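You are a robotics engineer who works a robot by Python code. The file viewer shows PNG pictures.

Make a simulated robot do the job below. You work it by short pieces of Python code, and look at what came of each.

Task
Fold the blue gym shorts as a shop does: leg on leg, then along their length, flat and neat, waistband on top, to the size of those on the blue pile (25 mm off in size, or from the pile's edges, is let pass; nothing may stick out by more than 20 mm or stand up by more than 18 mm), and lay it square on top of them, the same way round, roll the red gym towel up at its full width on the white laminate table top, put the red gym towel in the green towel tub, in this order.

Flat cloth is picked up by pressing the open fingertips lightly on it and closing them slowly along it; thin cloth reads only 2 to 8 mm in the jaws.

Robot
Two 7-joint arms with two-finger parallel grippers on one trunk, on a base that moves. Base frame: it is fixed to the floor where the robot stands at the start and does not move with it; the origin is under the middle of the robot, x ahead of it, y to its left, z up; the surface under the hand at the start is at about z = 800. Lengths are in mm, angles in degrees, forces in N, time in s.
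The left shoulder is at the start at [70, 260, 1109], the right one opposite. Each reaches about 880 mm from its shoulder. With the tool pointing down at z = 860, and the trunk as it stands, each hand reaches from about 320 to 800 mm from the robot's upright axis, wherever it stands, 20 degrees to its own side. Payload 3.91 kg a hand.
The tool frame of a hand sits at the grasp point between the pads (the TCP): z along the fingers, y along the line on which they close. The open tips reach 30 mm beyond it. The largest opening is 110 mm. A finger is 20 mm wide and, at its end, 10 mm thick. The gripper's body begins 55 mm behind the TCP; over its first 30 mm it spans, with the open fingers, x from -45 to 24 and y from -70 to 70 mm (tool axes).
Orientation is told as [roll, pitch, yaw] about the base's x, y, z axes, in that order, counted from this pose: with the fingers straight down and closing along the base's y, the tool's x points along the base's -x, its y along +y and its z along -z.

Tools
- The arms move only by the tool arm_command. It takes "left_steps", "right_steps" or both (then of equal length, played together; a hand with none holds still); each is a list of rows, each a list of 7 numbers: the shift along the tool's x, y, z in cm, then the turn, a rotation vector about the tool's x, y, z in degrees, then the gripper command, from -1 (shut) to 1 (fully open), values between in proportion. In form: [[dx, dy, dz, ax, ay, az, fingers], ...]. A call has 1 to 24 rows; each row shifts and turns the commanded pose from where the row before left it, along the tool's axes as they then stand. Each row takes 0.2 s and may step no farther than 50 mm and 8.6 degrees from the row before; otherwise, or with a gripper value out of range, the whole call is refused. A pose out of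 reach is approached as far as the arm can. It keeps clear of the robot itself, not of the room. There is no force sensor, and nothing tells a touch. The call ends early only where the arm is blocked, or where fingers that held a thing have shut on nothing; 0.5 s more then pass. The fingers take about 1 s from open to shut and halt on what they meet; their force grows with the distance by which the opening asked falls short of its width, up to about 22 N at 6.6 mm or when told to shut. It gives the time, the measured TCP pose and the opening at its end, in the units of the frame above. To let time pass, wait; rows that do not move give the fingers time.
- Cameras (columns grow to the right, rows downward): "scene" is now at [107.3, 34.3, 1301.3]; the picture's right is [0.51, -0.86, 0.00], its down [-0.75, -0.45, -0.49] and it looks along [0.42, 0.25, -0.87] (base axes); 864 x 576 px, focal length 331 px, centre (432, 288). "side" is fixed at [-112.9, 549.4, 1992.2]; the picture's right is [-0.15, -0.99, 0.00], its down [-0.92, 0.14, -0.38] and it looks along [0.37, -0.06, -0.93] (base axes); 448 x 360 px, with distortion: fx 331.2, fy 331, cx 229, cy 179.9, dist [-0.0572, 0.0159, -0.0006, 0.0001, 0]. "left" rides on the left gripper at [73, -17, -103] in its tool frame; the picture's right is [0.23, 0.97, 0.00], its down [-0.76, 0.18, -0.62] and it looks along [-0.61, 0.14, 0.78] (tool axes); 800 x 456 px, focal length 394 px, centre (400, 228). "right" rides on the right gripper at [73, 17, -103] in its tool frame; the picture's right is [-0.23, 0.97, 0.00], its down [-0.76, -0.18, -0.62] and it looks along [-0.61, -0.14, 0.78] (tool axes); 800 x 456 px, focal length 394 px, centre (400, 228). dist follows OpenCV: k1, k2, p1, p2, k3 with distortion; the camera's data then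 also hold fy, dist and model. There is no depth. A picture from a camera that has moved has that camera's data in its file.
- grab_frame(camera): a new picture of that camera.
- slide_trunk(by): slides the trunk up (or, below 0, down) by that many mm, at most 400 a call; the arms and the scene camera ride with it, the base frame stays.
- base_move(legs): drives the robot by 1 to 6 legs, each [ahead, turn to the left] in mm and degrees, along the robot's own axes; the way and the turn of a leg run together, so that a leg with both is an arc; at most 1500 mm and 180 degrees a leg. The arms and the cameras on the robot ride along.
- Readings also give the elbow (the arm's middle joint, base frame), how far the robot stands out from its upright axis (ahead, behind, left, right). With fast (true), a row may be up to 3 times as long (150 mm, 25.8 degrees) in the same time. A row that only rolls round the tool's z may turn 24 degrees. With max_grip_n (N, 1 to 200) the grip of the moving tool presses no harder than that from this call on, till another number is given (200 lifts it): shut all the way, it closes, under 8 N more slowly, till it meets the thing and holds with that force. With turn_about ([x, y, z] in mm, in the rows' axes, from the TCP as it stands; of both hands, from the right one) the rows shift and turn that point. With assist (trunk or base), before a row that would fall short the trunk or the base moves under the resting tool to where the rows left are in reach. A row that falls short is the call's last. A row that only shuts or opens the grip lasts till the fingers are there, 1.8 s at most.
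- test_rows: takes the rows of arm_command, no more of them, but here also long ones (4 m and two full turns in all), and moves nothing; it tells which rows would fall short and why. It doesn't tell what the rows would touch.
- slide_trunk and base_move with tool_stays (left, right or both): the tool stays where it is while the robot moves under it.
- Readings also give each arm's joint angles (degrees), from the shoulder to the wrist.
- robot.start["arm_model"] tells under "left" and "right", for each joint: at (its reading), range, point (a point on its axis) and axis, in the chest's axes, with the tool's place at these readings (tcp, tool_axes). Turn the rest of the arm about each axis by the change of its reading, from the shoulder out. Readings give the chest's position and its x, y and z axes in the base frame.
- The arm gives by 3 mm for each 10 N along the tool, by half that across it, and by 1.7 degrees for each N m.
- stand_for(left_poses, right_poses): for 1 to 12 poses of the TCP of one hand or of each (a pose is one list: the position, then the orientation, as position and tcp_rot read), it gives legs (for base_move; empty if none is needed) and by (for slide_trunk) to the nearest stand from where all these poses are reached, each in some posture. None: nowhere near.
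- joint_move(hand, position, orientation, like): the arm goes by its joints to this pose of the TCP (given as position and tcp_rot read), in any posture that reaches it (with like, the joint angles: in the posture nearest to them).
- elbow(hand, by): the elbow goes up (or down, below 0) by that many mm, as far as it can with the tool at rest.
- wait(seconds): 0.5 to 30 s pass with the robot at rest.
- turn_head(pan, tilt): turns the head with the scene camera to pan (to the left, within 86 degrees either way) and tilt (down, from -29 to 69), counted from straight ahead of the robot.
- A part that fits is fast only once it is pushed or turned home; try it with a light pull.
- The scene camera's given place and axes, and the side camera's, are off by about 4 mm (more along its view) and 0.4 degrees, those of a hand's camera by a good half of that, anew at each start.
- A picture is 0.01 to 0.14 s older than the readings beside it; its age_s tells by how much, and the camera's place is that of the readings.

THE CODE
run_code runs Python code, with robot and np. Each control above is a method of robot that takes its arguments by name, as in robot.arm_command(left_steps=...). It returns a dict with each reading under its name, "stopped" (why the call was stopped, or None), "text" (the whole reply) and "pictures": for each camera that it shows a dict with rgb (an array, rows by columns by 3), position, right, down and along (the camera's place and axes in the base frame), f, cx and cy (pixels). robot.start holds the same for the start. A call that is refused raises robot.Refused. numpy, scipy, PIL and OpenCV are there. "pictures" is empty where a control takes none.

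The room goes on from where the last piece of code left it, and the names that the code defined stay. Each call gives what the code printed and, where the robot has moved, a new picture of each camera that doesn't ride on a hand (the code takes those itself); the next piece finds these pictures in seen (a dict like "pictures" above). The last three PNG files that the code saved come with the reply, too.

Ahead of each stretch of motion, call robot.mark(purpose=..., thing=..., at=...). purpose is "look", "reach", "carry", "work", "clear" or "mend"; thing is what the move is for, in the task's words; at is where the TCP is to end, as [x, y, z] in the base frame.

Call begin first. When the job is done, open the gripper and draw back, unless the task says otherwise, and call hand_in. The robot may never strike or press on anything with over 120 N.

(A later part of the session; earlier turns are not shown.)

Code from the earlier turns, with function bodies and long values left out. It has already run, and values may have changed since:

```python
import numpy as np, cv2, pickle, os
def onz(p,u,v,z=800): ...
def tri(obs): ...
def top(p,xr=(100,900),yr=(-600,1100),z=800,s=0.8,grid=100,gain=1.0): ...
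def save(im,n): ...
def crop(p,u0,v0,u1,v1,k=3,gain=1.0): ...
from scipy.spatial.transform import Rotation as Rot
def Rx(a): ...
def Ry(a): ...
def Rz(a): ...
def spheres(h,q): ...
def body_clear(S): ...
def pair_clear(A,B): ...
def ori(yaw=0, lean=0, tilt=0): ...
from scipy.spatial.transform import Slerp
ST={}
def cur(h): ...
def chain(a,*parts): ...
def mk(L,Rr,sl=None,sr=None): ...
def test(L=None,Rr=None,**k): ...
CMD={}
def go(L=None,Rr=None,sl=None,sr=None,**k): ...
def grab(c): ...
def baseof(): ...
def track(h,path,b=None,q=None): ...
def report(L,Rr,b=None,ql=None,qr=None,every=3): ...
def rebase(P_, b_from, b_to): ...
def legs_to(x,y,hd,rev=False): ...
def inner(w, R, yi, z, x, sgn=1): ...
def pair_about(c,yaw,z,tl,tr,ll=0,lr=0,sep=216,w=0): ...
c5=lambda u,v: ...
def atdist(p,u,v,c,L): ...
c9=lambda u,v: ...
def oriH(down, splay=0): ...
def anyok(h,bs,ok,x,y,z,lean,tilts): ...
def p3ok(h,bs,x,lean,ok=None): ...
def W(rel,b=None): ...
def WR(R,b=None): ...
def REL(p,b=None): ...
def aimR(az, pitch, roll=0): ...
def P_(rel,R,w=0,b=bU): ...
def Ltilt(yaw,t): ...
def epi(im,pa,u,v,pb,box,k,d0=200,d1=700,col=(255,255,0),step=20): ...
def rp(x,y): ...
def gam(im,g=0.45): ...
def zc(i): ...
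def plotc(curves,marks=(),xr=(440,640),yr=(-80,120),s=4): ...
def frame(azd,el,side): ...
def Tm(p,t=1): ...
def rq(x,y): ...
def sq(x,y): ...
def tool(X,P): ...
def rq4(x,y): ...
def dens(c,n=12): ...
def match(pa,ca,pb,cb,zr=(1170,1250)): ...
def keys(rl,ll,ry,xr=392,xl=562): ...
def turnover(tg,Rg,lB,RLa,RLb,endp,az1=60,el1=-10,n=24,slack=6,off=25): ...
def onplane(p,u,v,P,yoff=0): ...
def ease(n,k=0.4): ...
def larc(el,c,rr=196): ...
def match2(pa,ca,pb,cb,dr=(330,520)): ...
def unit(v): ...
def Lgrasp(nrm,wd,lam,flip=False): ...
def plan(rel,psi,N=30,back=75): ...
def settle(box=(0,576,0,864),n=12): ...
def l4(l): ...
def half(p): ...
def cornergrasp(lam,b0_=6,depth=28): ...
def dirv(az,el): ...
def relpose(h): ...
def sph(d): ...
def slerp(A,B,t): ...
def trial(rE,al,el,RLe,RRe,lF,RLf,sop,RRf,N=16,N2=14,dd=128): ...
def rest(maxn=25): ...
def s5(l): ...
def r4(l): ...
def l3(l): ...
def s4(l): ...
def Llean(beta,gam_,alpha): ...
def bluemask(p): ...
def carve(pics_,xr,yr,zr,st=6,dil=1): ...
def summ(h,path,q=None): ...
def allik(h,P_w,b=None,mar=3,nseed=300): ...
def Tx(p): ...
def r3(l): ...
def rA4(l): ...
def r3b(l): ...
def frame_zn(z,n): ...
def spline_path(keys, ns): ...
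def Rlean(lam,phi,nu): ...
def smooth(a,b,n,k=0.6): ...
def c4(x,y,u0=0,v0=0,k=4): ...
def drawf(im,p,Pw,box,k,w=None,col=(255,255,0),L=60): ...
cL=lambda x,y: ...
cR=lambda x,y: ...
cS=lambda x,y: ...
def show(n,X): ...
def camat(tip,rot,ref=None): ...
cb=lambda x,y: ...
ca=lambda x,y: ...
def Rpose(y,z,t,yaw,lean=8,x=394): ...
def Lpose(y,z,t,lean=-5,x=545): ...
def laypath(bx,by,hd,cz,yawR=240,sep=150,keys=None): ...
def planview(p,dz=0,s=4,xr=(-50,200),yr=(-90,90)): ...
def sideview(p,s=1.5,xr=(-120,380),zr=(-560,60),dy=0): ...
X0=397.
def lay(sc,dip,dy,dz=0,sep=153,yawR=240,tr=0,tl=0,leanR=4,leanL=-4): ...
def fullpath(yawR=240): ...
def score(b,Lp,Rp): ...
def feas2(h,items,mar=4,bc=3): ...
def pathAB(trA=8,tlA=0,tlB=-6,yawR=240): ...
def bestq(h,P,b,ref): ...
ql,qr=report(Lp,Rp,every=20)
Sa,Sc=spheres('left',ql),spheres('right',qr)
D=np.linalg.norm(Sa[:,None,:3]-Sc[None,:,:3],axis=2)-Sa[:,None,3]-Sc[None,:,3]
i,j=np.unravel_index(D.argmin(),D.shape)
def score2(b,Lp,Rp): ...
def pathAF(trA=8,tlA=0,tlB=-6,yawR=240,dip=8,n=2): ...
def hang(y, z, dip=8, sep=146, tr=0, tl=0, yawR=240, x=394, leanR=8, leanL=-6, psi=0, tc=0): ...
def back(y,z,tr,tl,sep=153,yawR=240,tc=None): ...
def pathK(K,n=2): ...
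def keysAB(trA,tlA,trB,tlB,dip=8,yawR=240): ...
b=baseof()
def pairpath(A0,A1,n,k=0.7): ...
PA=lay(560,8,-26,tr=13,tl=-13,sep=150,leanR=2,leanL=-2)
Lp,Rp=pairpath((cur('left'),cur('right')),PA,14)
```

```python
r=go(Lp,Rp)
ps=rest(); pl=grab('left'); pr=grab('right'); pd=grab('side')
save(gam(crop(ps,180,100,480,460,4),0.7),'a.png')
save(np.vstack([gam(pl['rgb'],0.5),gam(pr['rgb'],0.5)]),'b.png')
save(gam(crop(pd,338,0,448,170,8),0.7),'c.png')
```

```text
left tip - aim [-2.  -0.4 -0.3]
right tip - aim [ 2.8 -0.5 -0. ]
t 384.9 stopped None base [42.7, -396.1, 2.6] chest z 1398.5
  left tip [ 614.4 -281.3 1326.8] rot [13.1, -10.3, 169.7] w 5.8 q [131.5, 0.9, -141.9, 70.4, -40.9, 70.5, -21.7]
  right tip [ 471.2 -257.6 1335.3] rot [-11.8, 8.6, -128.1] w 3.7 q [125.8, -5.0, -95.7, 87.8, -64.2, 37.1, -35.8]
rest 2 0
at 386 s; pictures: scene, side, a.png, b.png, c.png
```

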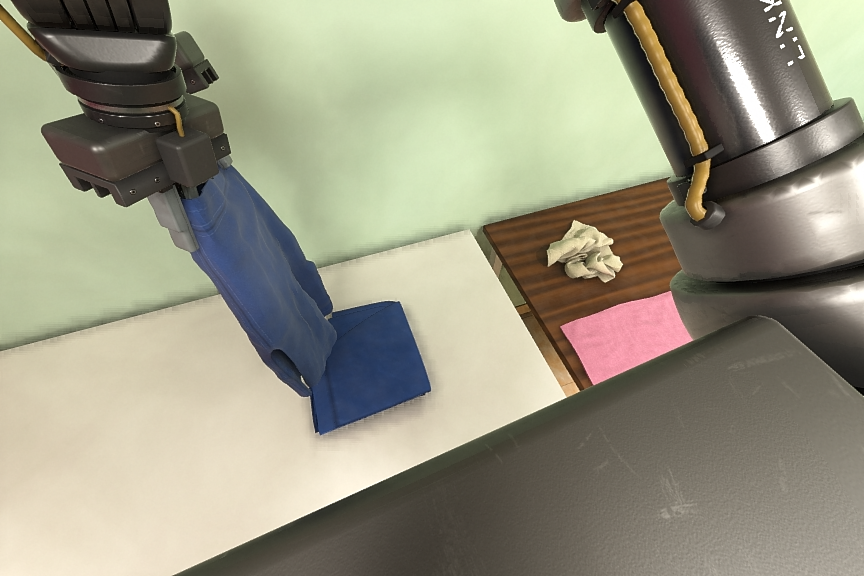

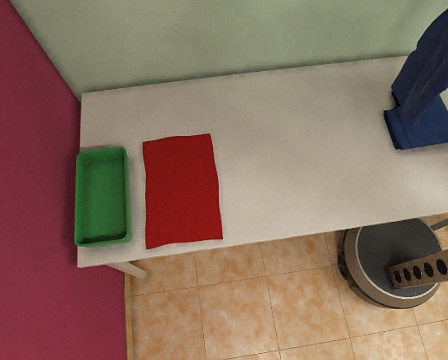

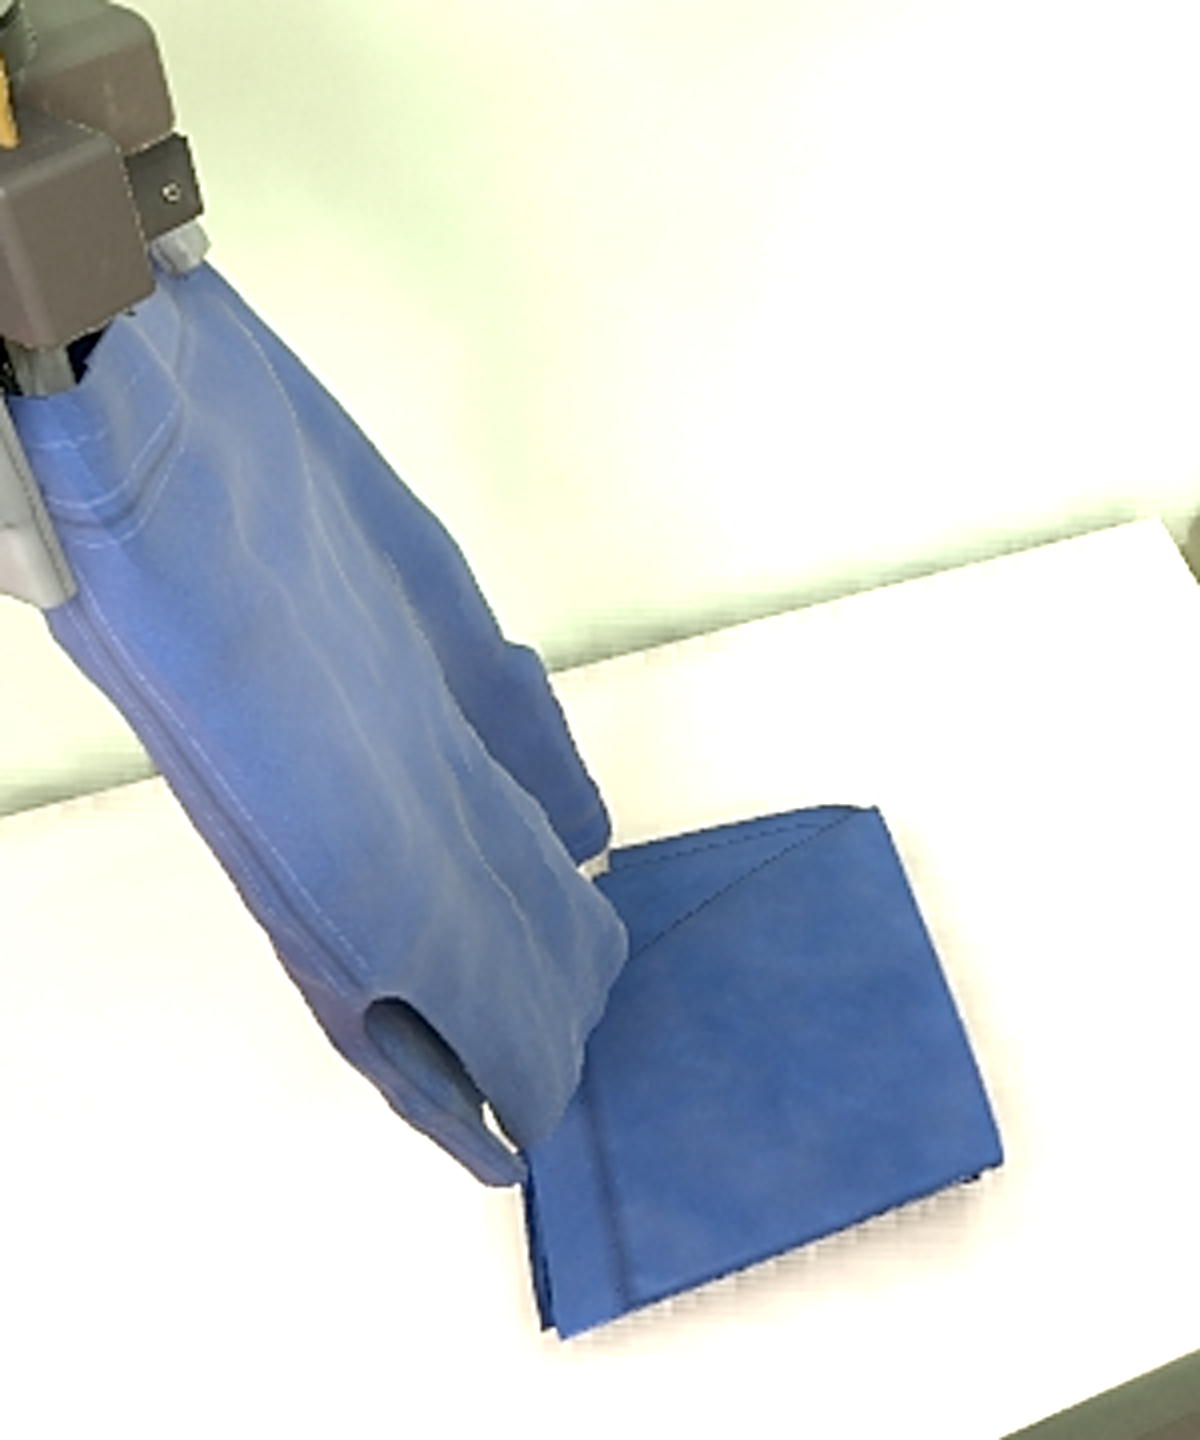

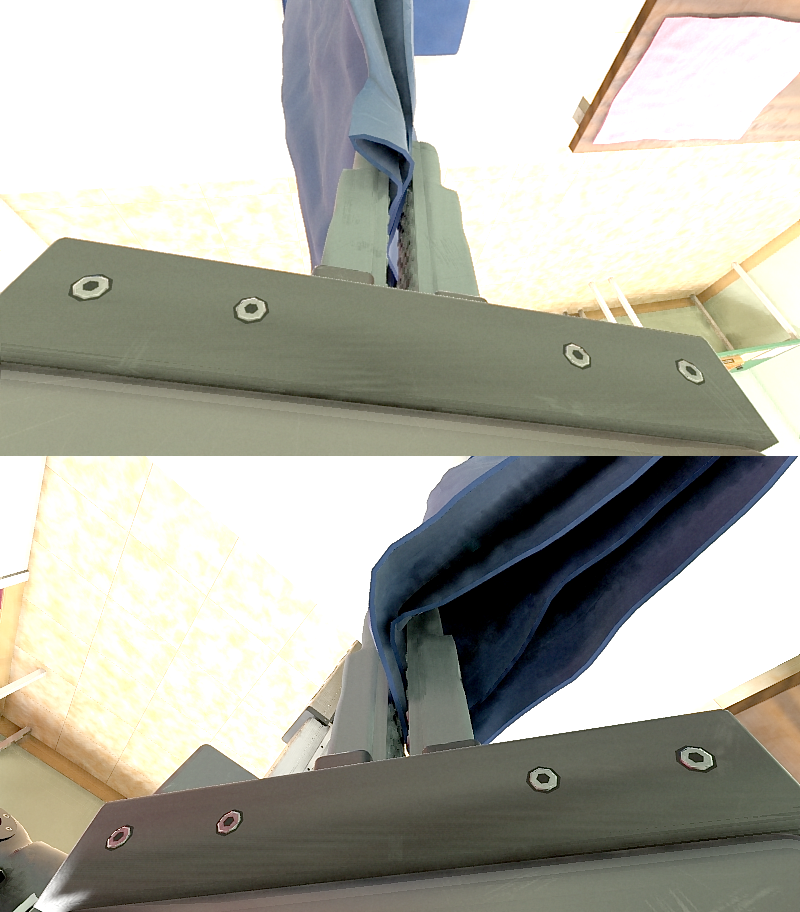

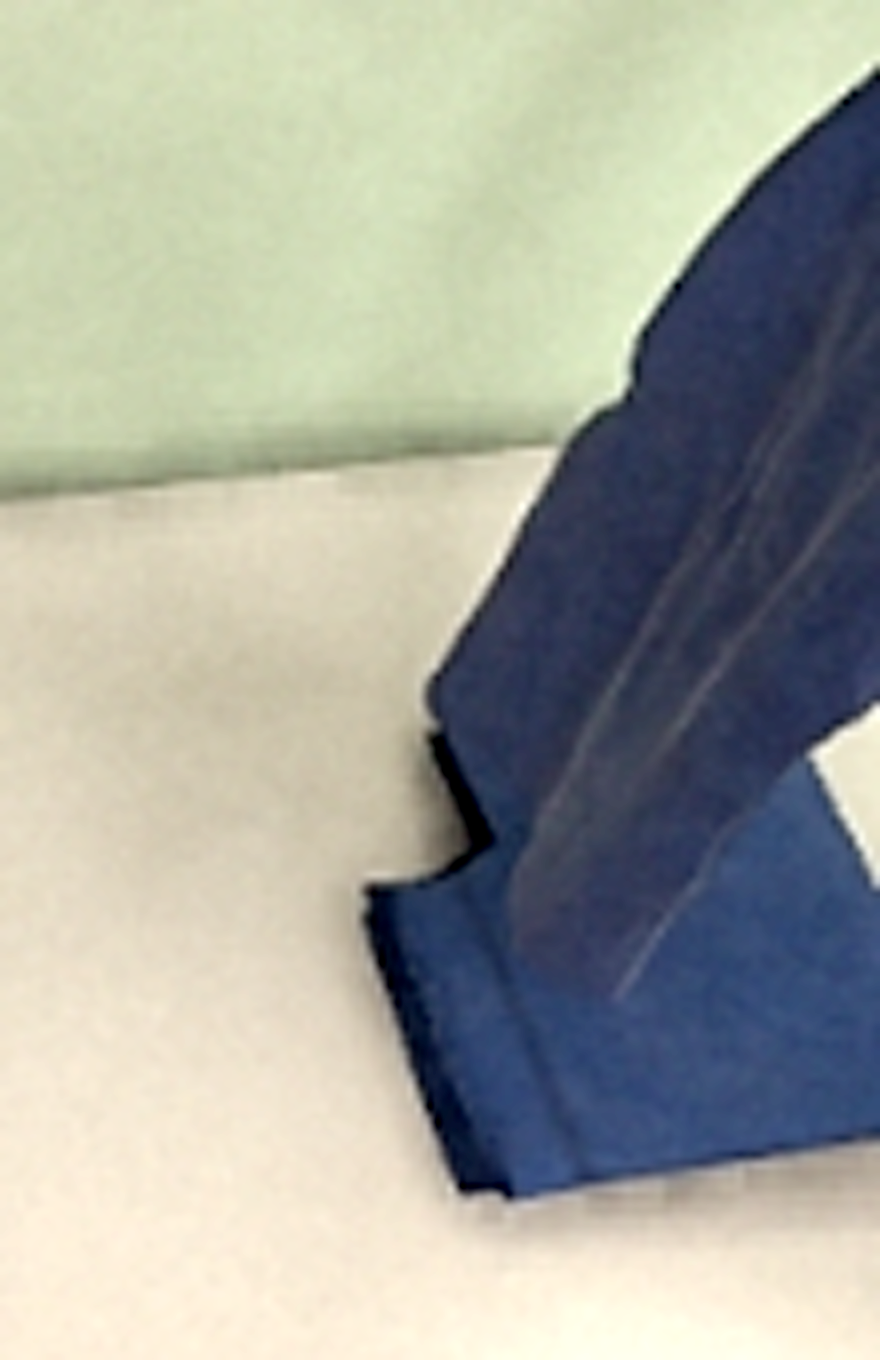

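```python
cS=lambda x,y:(180+x/4,100+y/4);cD=lambda x,y:(338+x/8,y/8)
print('near inner corner',tri([(ps,*cS(525,1172)),(pd,*cD(620,997))]))
print('outer corner',tri([(ps,*cS(608,840)),(pd,*cD(435,715))]))
print('pile wb near corner',tri([(ps,*cS(560,1335)),(pd,*cD(513,1195))]))
for n,q in dict(a=(560,1335),b=(1003,1160),c=(878,808),d=(545,1328)).items(): print(n,onz(ps,*cS(*q),827).round())
for n,q in dict(wbnear=(513,1195),wbfar=(405,883),step=(490,845),hem=(440,730)).items(): print(n,onz(pd,*cD(*q),827).round())
im=gam(crop(pd,338,0,448,170,8),0.7)
for q,c in [((525,1172),(255,255,0)),((490,1183),(0,255,0)),((525,1150),(255,0,0)),((627,945),(255,0,255)),((608,840),(0,255,255)),((365,1010),(255,255,255))]: epi(im,ps,*cS(*q),pd,(338,0),8,500,1000,col=c,step=50)
save(im,'a.png')
```

```text
near inner corner (array([ 441.1, -253.8,  920.9]), [2.5, 2.5])
outer corner (array([ 701.4, -311.1,  798.5]), [8.7, 8.7])
pile wb near corner (array([ 389.8, -234.2,  815.2]), [0.7, 0.7])
a [ 387. -237.  827.]
b [ 397. -495.  827.]
c [ 656. -495.  827.]
d [ 393. -230.  827.]
wbnear [ 384. -226.  827.]
wbfar [ 570. -234.  827.]
step [ 586. -288.  827.]
hem [ 662. -286.  827.]
at 386 s; pictures: a.png
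```

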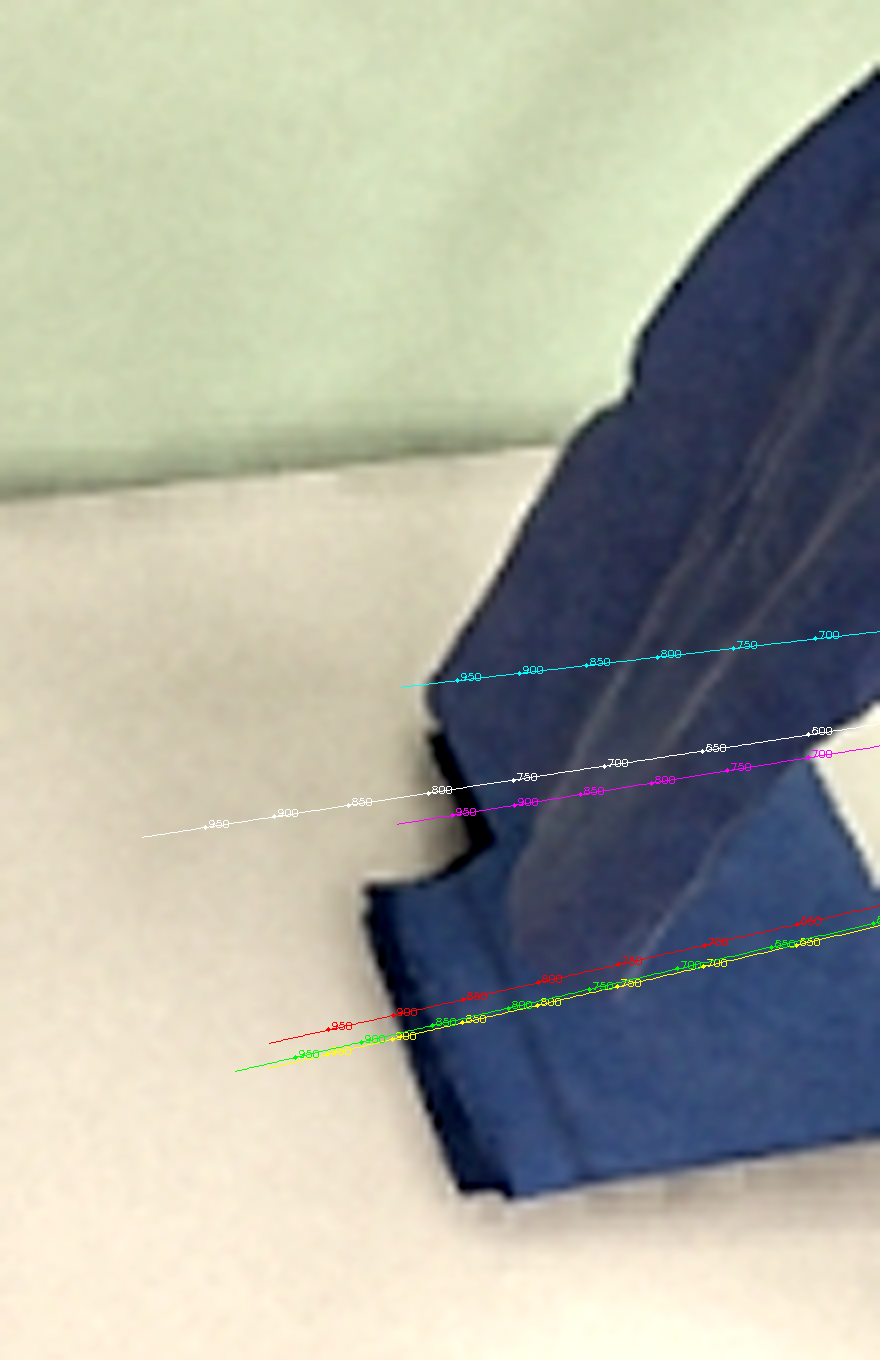

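```python
kw=dict(sep=148,leanR=2,leanL=-2)
KA=[PA,lay(526,8,6,tr=13,tl=-13,**kw),lay(490,8,-30,tr=13,tl=-13,**kw),lay(450,7,-44,tr=12,tl=-13,**kw),lay(400,4.5,-38,tr=10,tl=-14,**kw)]
def splineK(K,ns):
    from scipy.interpolate import PchipInterpolator
    T=np.r_[0,np.cumsum(ns)];out=[]
    for j in(0,1):
        pp=PchipInterpolator(T,np.array([k[j][0] for k in K]));sl=Slerp(T,Rot.from_matrix([k[j][1] for k in K]))
        out.append([(pp(i),sl(i).as_matrix(),float(np.interp(i,T,[k[j][2] for k in K]))) for i in range(1,T[-1]+1)])
    return out
Lp,Rp=splineK(KA,[4,6,5,6])
for k in KA: print(k[0][0].round(),k[1][0].round())
report(Lp,Rp,every=5);r=robot.test_rows(**mk(Lp,Rp,CMD['left'],CMD['right']));print(r['text'][:400])
if 'every row is in reach' in r['text']:
    robot.mark(purpose='carry',thing='blue gym shorts',at=[float(v) for v in (Rp[-1][0]-30*Rp[-1][1][:,2])])
    r=go(Lp,Rp,sl=CMD['left'],sr=CMD['right'])
    ps=rest(); pl=grab('left'); pr=grab('right'); pd=grab('side')
    save(gam(crop(ps,220,180,480,460,5),0.7),'a.png')
    save(np.vstack([gam(pl['rgb'],0.5),gam(pr['rgb'],0.5)]),'b.png')
    save(gam(crop(pd,338,0,448,170,8),0.7),'c.png')
```

```text
[ 616. -281. 1327.] [ 468. -257. 1335.]
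[ 610. -282. 1294.] [ 464. -258. 1302.]
[ 605. -353. 1258.] [ 459. -330. 1266.]
[ 593. -402. 1222.] [ 446. -381. 1227.]
[ 573. -436. 1180.] [ 425. -422. 1179.]
0 [129, 2, -137, 70, -50, 67, -28] 0 [128, -6, -100, 89, -58, 38, -32] 0 pair 27 body 39 19
5 [123, 4, -127, 71, -60, 58, -32] 0 [126, -4, -104, 97, -52, 34, -28] 0 pair 36 body 46 25
10 [119, -2, -124, 68, -57, 55, -24] 0 [124, 6, -105, 110, -51, 27, -28] 0 pair 43 body 36 47
15 [115, -5, -120, 71, -56, 47, -17] 0 [121, 11, -107, 120, -52, 19, -28] 0 pair 48 body 34 60
20 [111, -4, -115, 76, -55, 36, -9] 0 [118, 13, -109, 128, -53, 11, -27] 0 pair 47 body 38 66
every row is in reach
left tip - aim [-2.1  0.2 -0. ]
right tip - aim [ 2.  -0.3  0.8]
t 390.5 stopped None base [42.7, -396.1, 2.6] chest z 1398.8
  left tip [ 570.5 -435.6 1180.2] rot [14.3, -6.9, 173.6] w 5.8 q [113.4, -5.4, -119.8, 77.6, -47.7, 38.7, -5.6]
  right tip [ 427.2 -422.2 1179.9] rot [-7.2, 7.6, -124.9] w 3.7 q [112.1, 14.7, -101.9, 127.7, -61.9, 9.9, -28.0]
rest 2 0
at 392 s; pictures: scene, side, a.png, b.png, c.png
```

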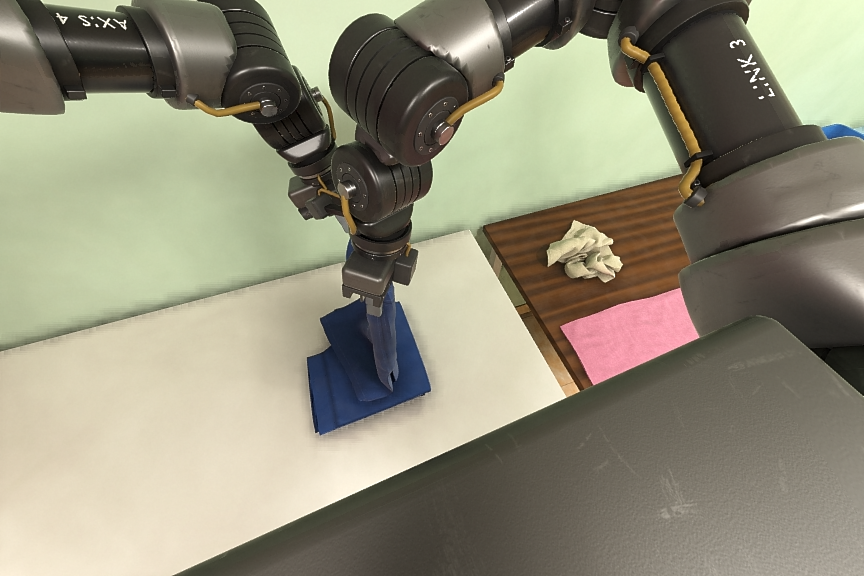

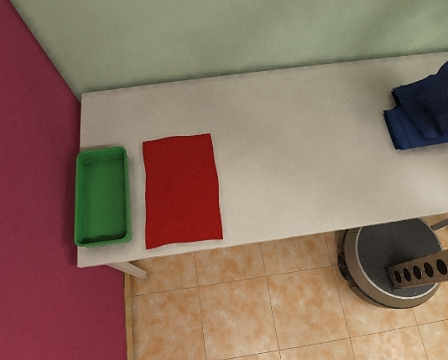

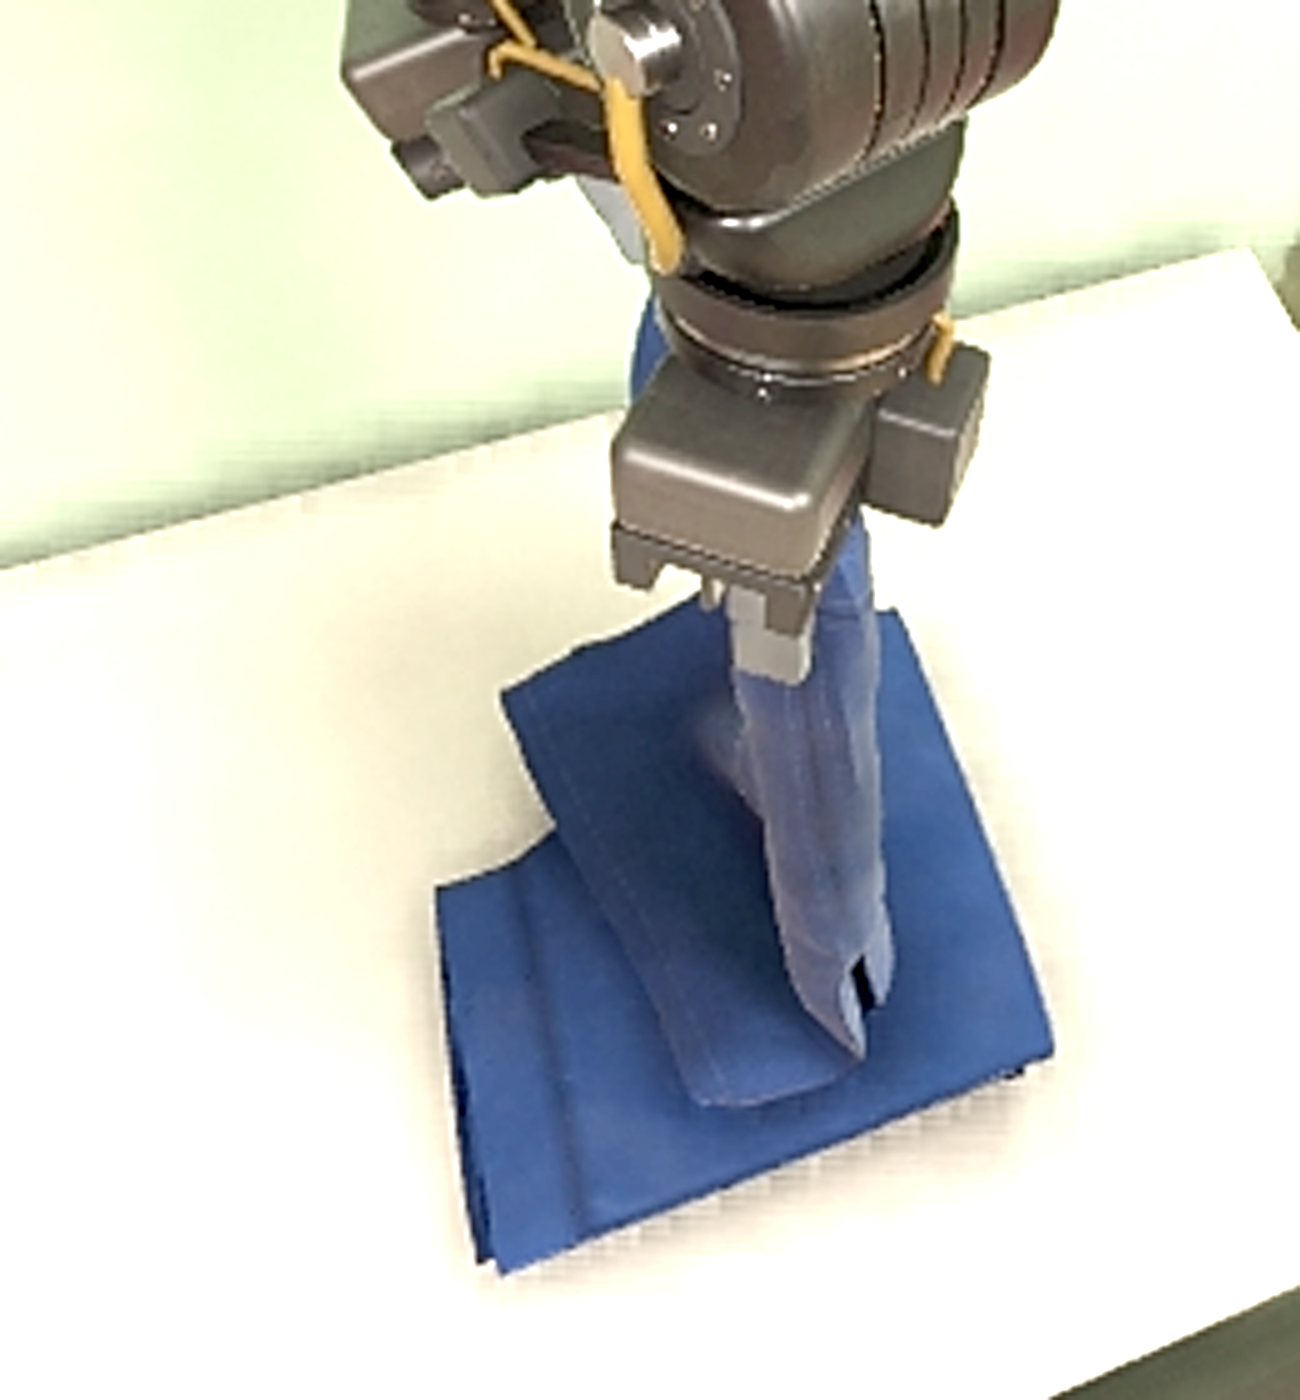

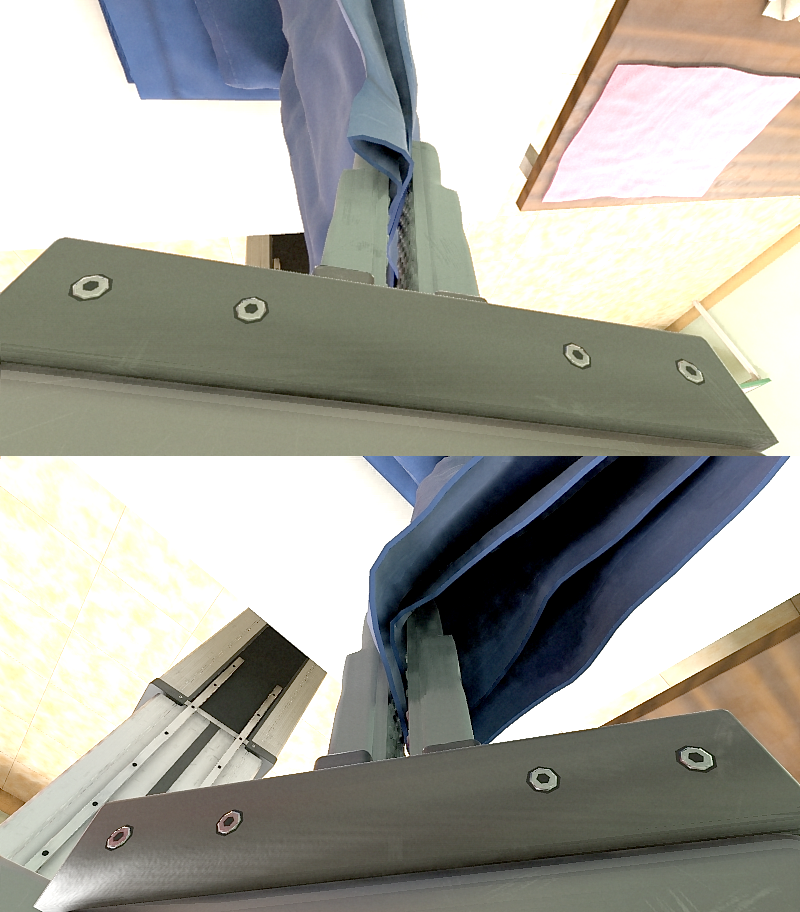

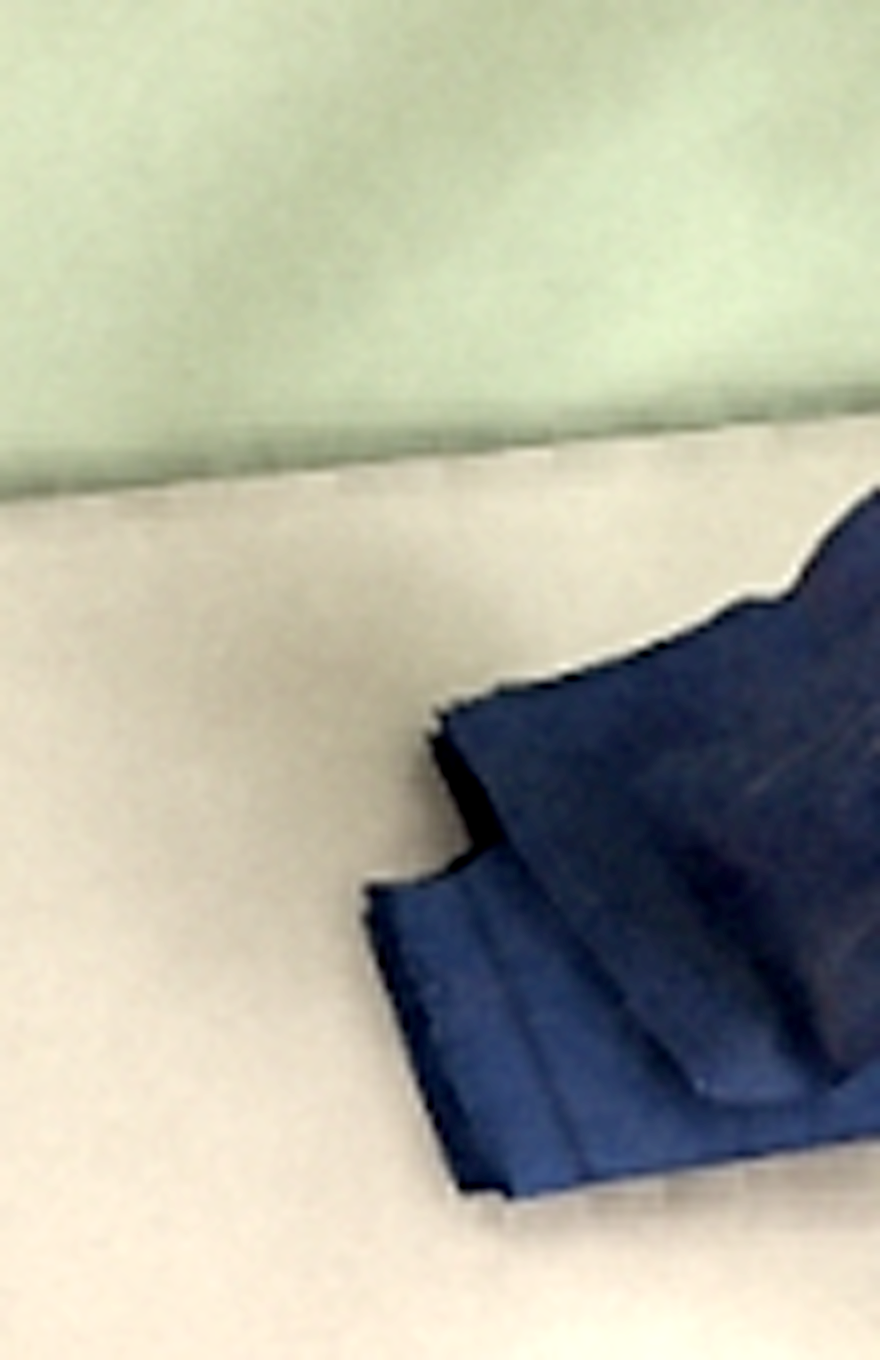

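```python
def tv(p,z=832,s=2.2,g=0.6): return gam(top(p,xr=(330,760),yr=(-560,-180),z=z,s=s,grid=50),g)
save(np.hstack([tv(ps),tv(pd)]),'a.png')
save(tv(pl),'b.png')
cS=lambda x,y:(220+x/5,180+y/5)
print('inner corner',tri([(ps,*cS(700,1103)),(pd,*cD(703,1098))]))
print('outer corner',tri([(ps,*cS(502,692)),(pd,*cD(442,716))]))
print('inseam bend',tri([(ps,*cS(865,1057)),(pd,*cD(838,1082))]))
save(gam(crop(pl,80,0,440,140,4),0.6),'c.png')
```

```text
inner corner (array([ 420.8, -335.9,  839.3]), [3.0, 3.0])
outer corner (array([ 665.7, -283.1,  838.9]), [2.5, 2.5])
inseam bend (array([ 418.7, -411.5,  837.2]), [1.3, 1.3])
at 392 s; pictures: a.png, b.png, c.png
```

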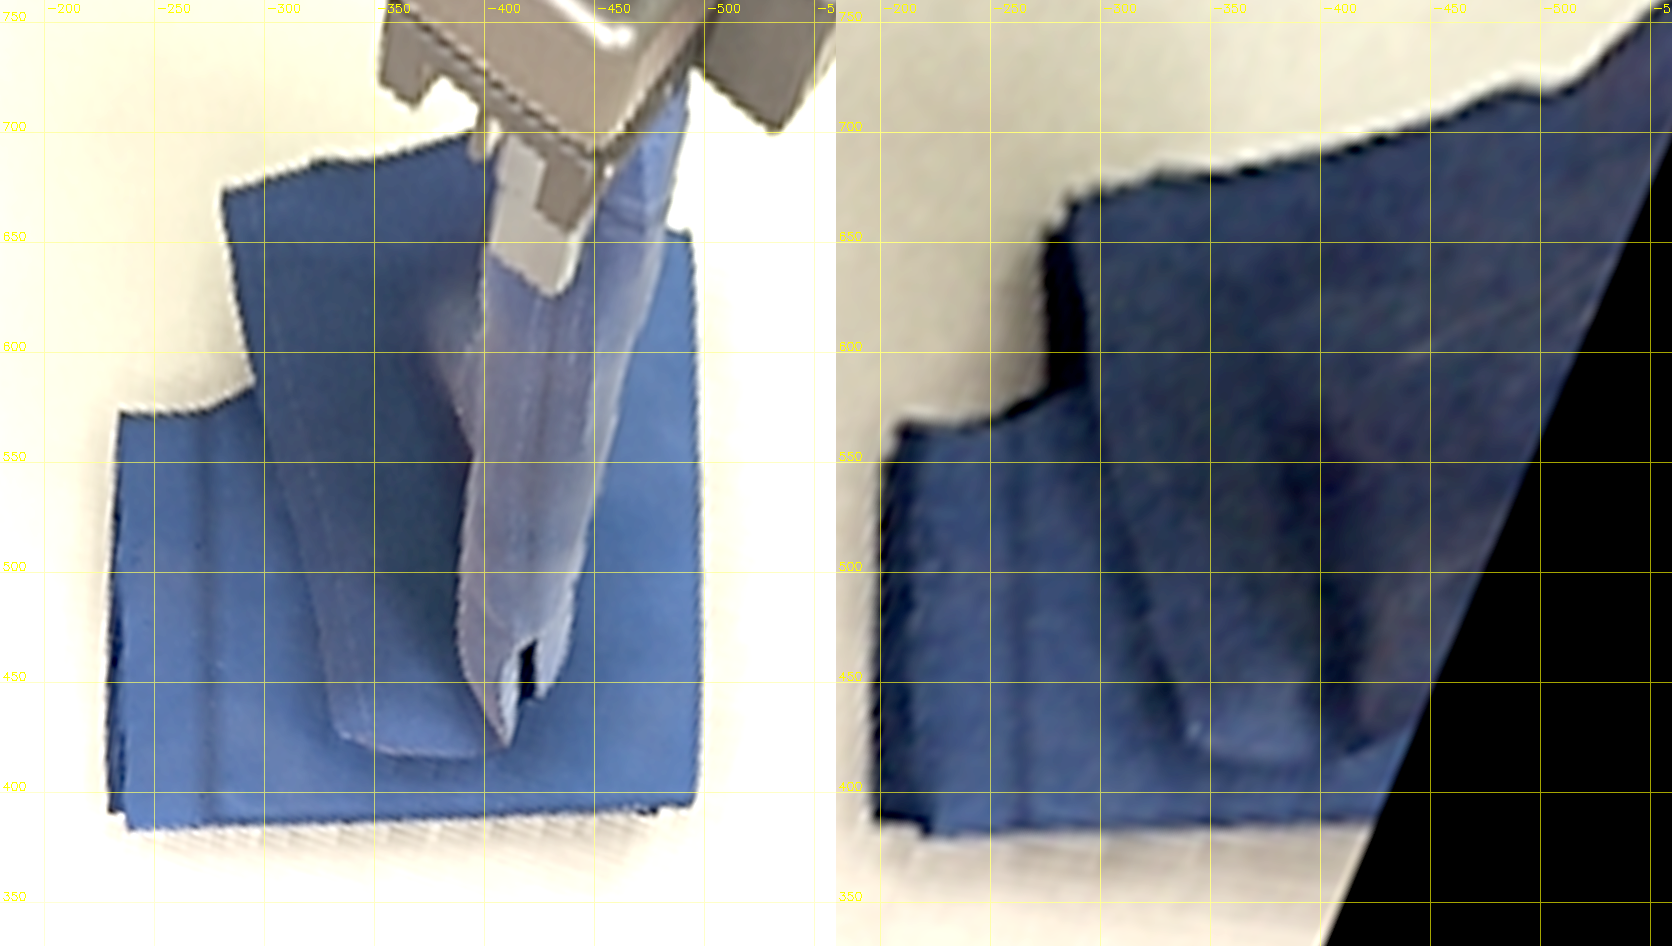

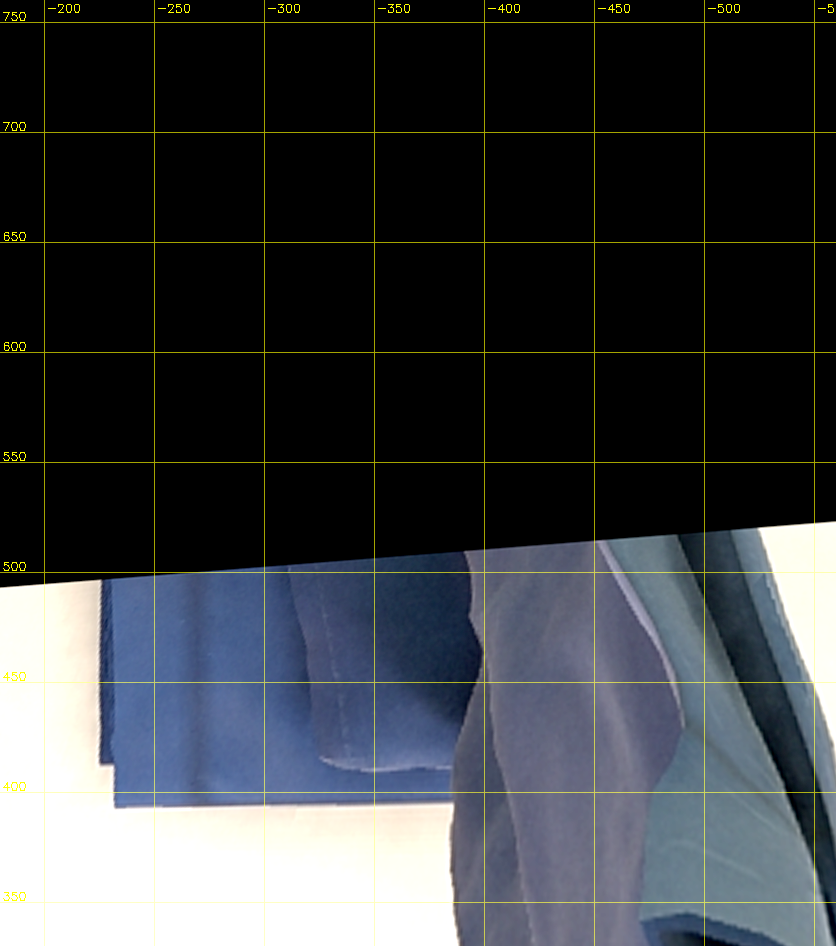

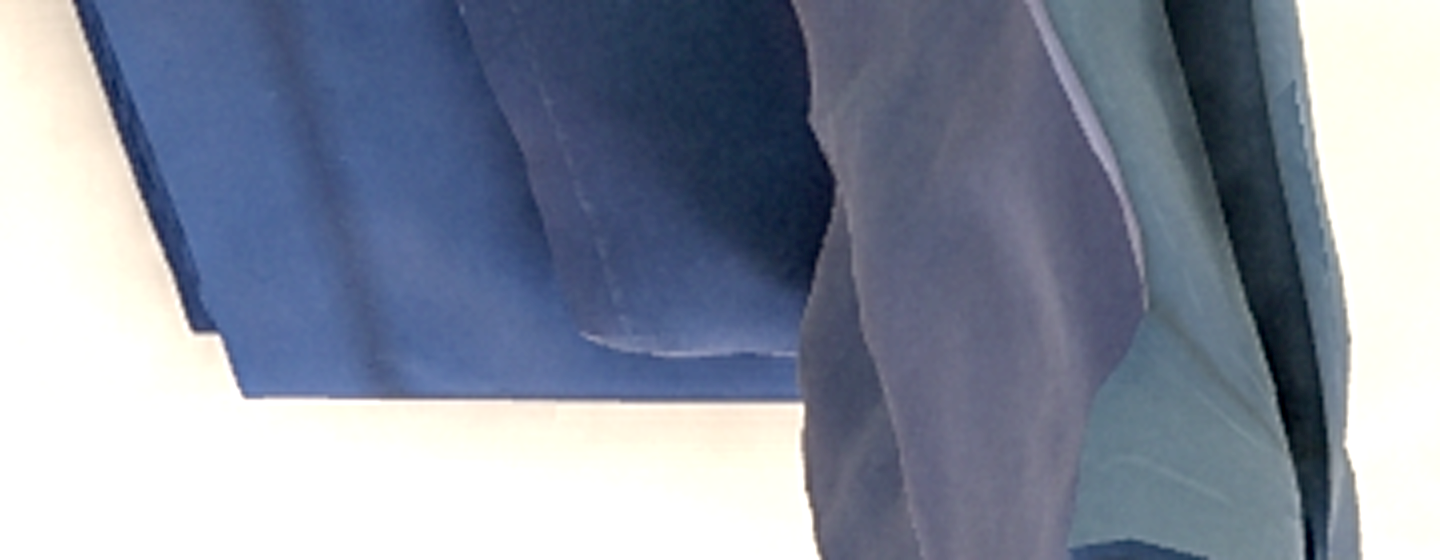

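```python
p0=robot.start['pictures'];print(p0.keys())
a=gam(top(p0['scene'],xr=(100,850),yr=(-560,520),z=802,s=1.2,grid=50),0.6)
save(a,'a.png')
save(gam(top(p0['side'],xr=(100,850),yr=(-560,520),z=802,s=1.2,grid=50),0.6),'b.png')
```

```text
dict_keys(['scene', 'right', 'left', 'side'])
at 392 s; pictures: a.png, b.png
```

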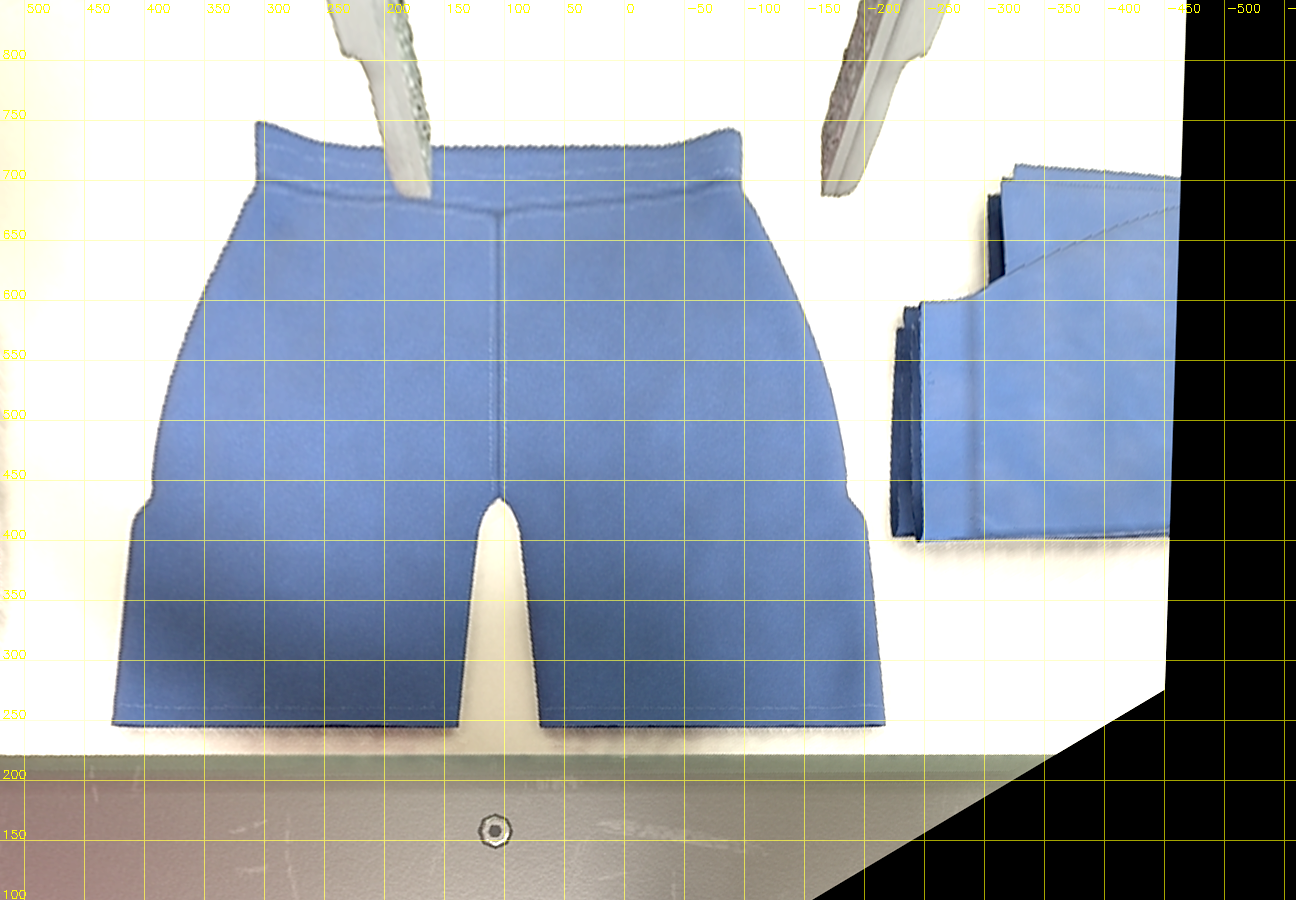

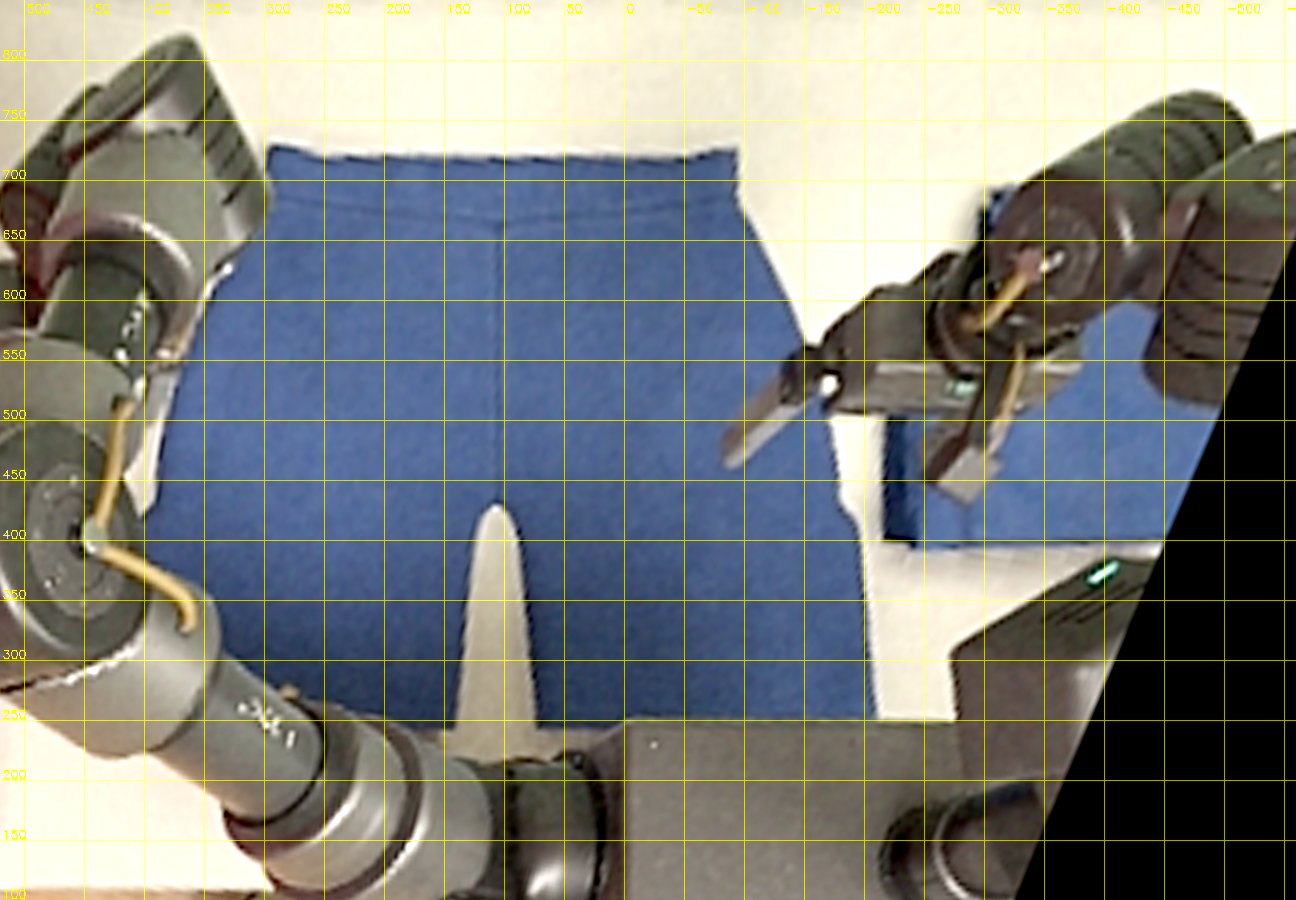

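```python
def sheet(x,y,z,dip,psi,tr,tl,sep=148,yawR=240): return hang(y,z,dip=dip,sep=sep,x=x,psi=psi,yawR=yawR,tr=tr,tl=tl,leanR=2,leanL=-2)
cA=(CMD['left'],CMD['right'])
for yh,tr,tl in[(-235,18,-10),(-215,22,-10),(-200,25,-8)]:
    K=[cA,sheet(425,-350,1295,3,-6,13,-13),sheet(425,-290,1350,2,-6,15,-12),sheet(425,yh,1355,2,-6,tr,tl)]
    Lp,Rp=splineK(K,[6,6,6]);r=robot.test_rows(**mk(Lp,Rp,CMD['left'],CMD['right']));print(yh,r['text'][:300])
    K2=K+[sheet(425,yh,1290,2,-6,tr,tl)];Lp,Rp=splineK(K2,[6,6,6,4]);r=robot.test_rows(**mk(Lp,Rp,CMD['left'],CMD['right']));print('  low',r['text'][:300]);report(Lp,Rp,every=17)
```

```text
-235 every row is in reach
  low every row is in reach
0 [114, -3, -118, 79, -51, 38, -7] 0 [116, 12, -104, 126, -58, 12, -26] 0 pair 47 body 39 65
17 [131, 15, -123, 90, -60, 47, -22] 0 [129, -7, -98, 102, -51, 25, -20] 0 pair 46 body 64 15
21 [124, 17, -121, 94, -59, 38, -20] 0 [122, -9, -101, 105, -51, 16, -20] 0 pair 46 body 72 19
-215 every row is in reach
  low every row is in reach
0 [114, -3, -118, 79, -51, 38, -7] 0 [116, 12, -104, 126, -58, 12, -26] 0 pair 47 body 39 65
17 [131, 17, -124, 91, -61, 47, -24] 0 [128, -7, -97, 101, -49, 21, -20] 0 pair 46 body 68 15
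21 [124, 19, -122, 94, -59, 38, -22] 0 [120, -9, -100, 104, -50, 12, -20] 0 pair 46 body 76 20
-200 every row is in reach
  low every row is in reach
0 [114, -3, -118, 79, -51, 38, -7] 0 [116, 12, -104, 126, -58, 12, -26] 0 pair 47 body 39 65
17 [132, 17, -125, 91, -62, 47, -26] 0 [126, -8, -97, 101, -48, 18, -19] 0 pair 45 body 68 15
21 [125, 19, -123, 95, -61, 38, -23] 0 [118, -9, -99, 103, -49, 9, -21] 0 pair 45 body 76 21
at 392 s; pictures: scene, side
```

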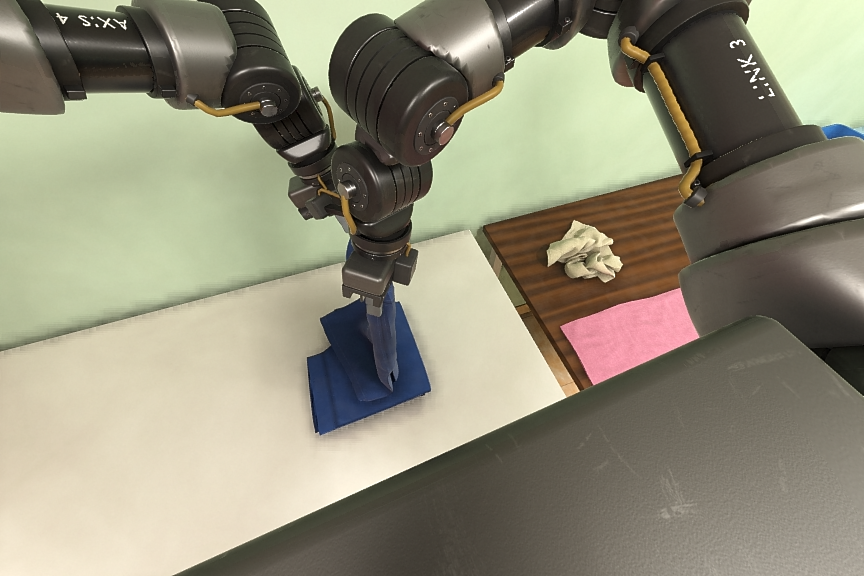

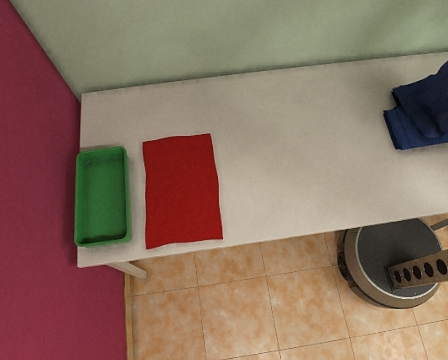

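```python
PH=sheet(425,-205,1345,2,-6,20,-10)
K=[cA,sheet(425,-350,1295,3,-6,13,-13),sheet(425,-285,1350,2,-6,15,-12),PH]
Lp,Rp=splineK(K,[6,6,9]);r=robot.test_rows(**mk(Lp,Rp,CMD['left'],CMD['right']));print(r['text'][:300])
if 'every row is in reach' in r['text']:
    robot.mark(purpose='mend',thing='blue gym shorts',at=[float(v) for v in (Rp[-1][0]-30*Rp[-1][1][:,2])])
    r=go(Lp,Rp,sl=CMD['left'],sr=CMD['right'])
    ps=rest(); pl=grab('left'); pr=grab('right'); pd=grab('side')
    save(gam(crop(ps,140,150,460,460,4),0.7),'a.png')
    save(np.vstack([gam(pl['rgb'],0.5),gam(pr['rgb'],0.5)]),'b.png')
    save(gam(crop(pd,328,0,448,170,8),0.7),'c.png')
```

```text
every row is in reach
left tip - aim [-1.4  0.2 -1.1]
right tip - aim [2.5 0.1 0.2]
t 396.4 stopped None base [42.7, -396.1, 2.6] chest z 1398.3
  left tip [ 569.5 -220.1 1303.8] rot [10.2, -4.5, 173.1] w 5.8 q [132.7, 17.3, -128.3, 92.4, -55.2, 47.9, -22.2]
  right tip [ 426.7 -200.3 1298. ] rot [-10.1, 17.5, -127.4] w 3.7 q [122.1, -9.6, -91.4, 97.3, -59.7, 19.3, -23.9]
rest 5 0
at 399 s; pictures: scene, side, a.png, b.png, c.png
```

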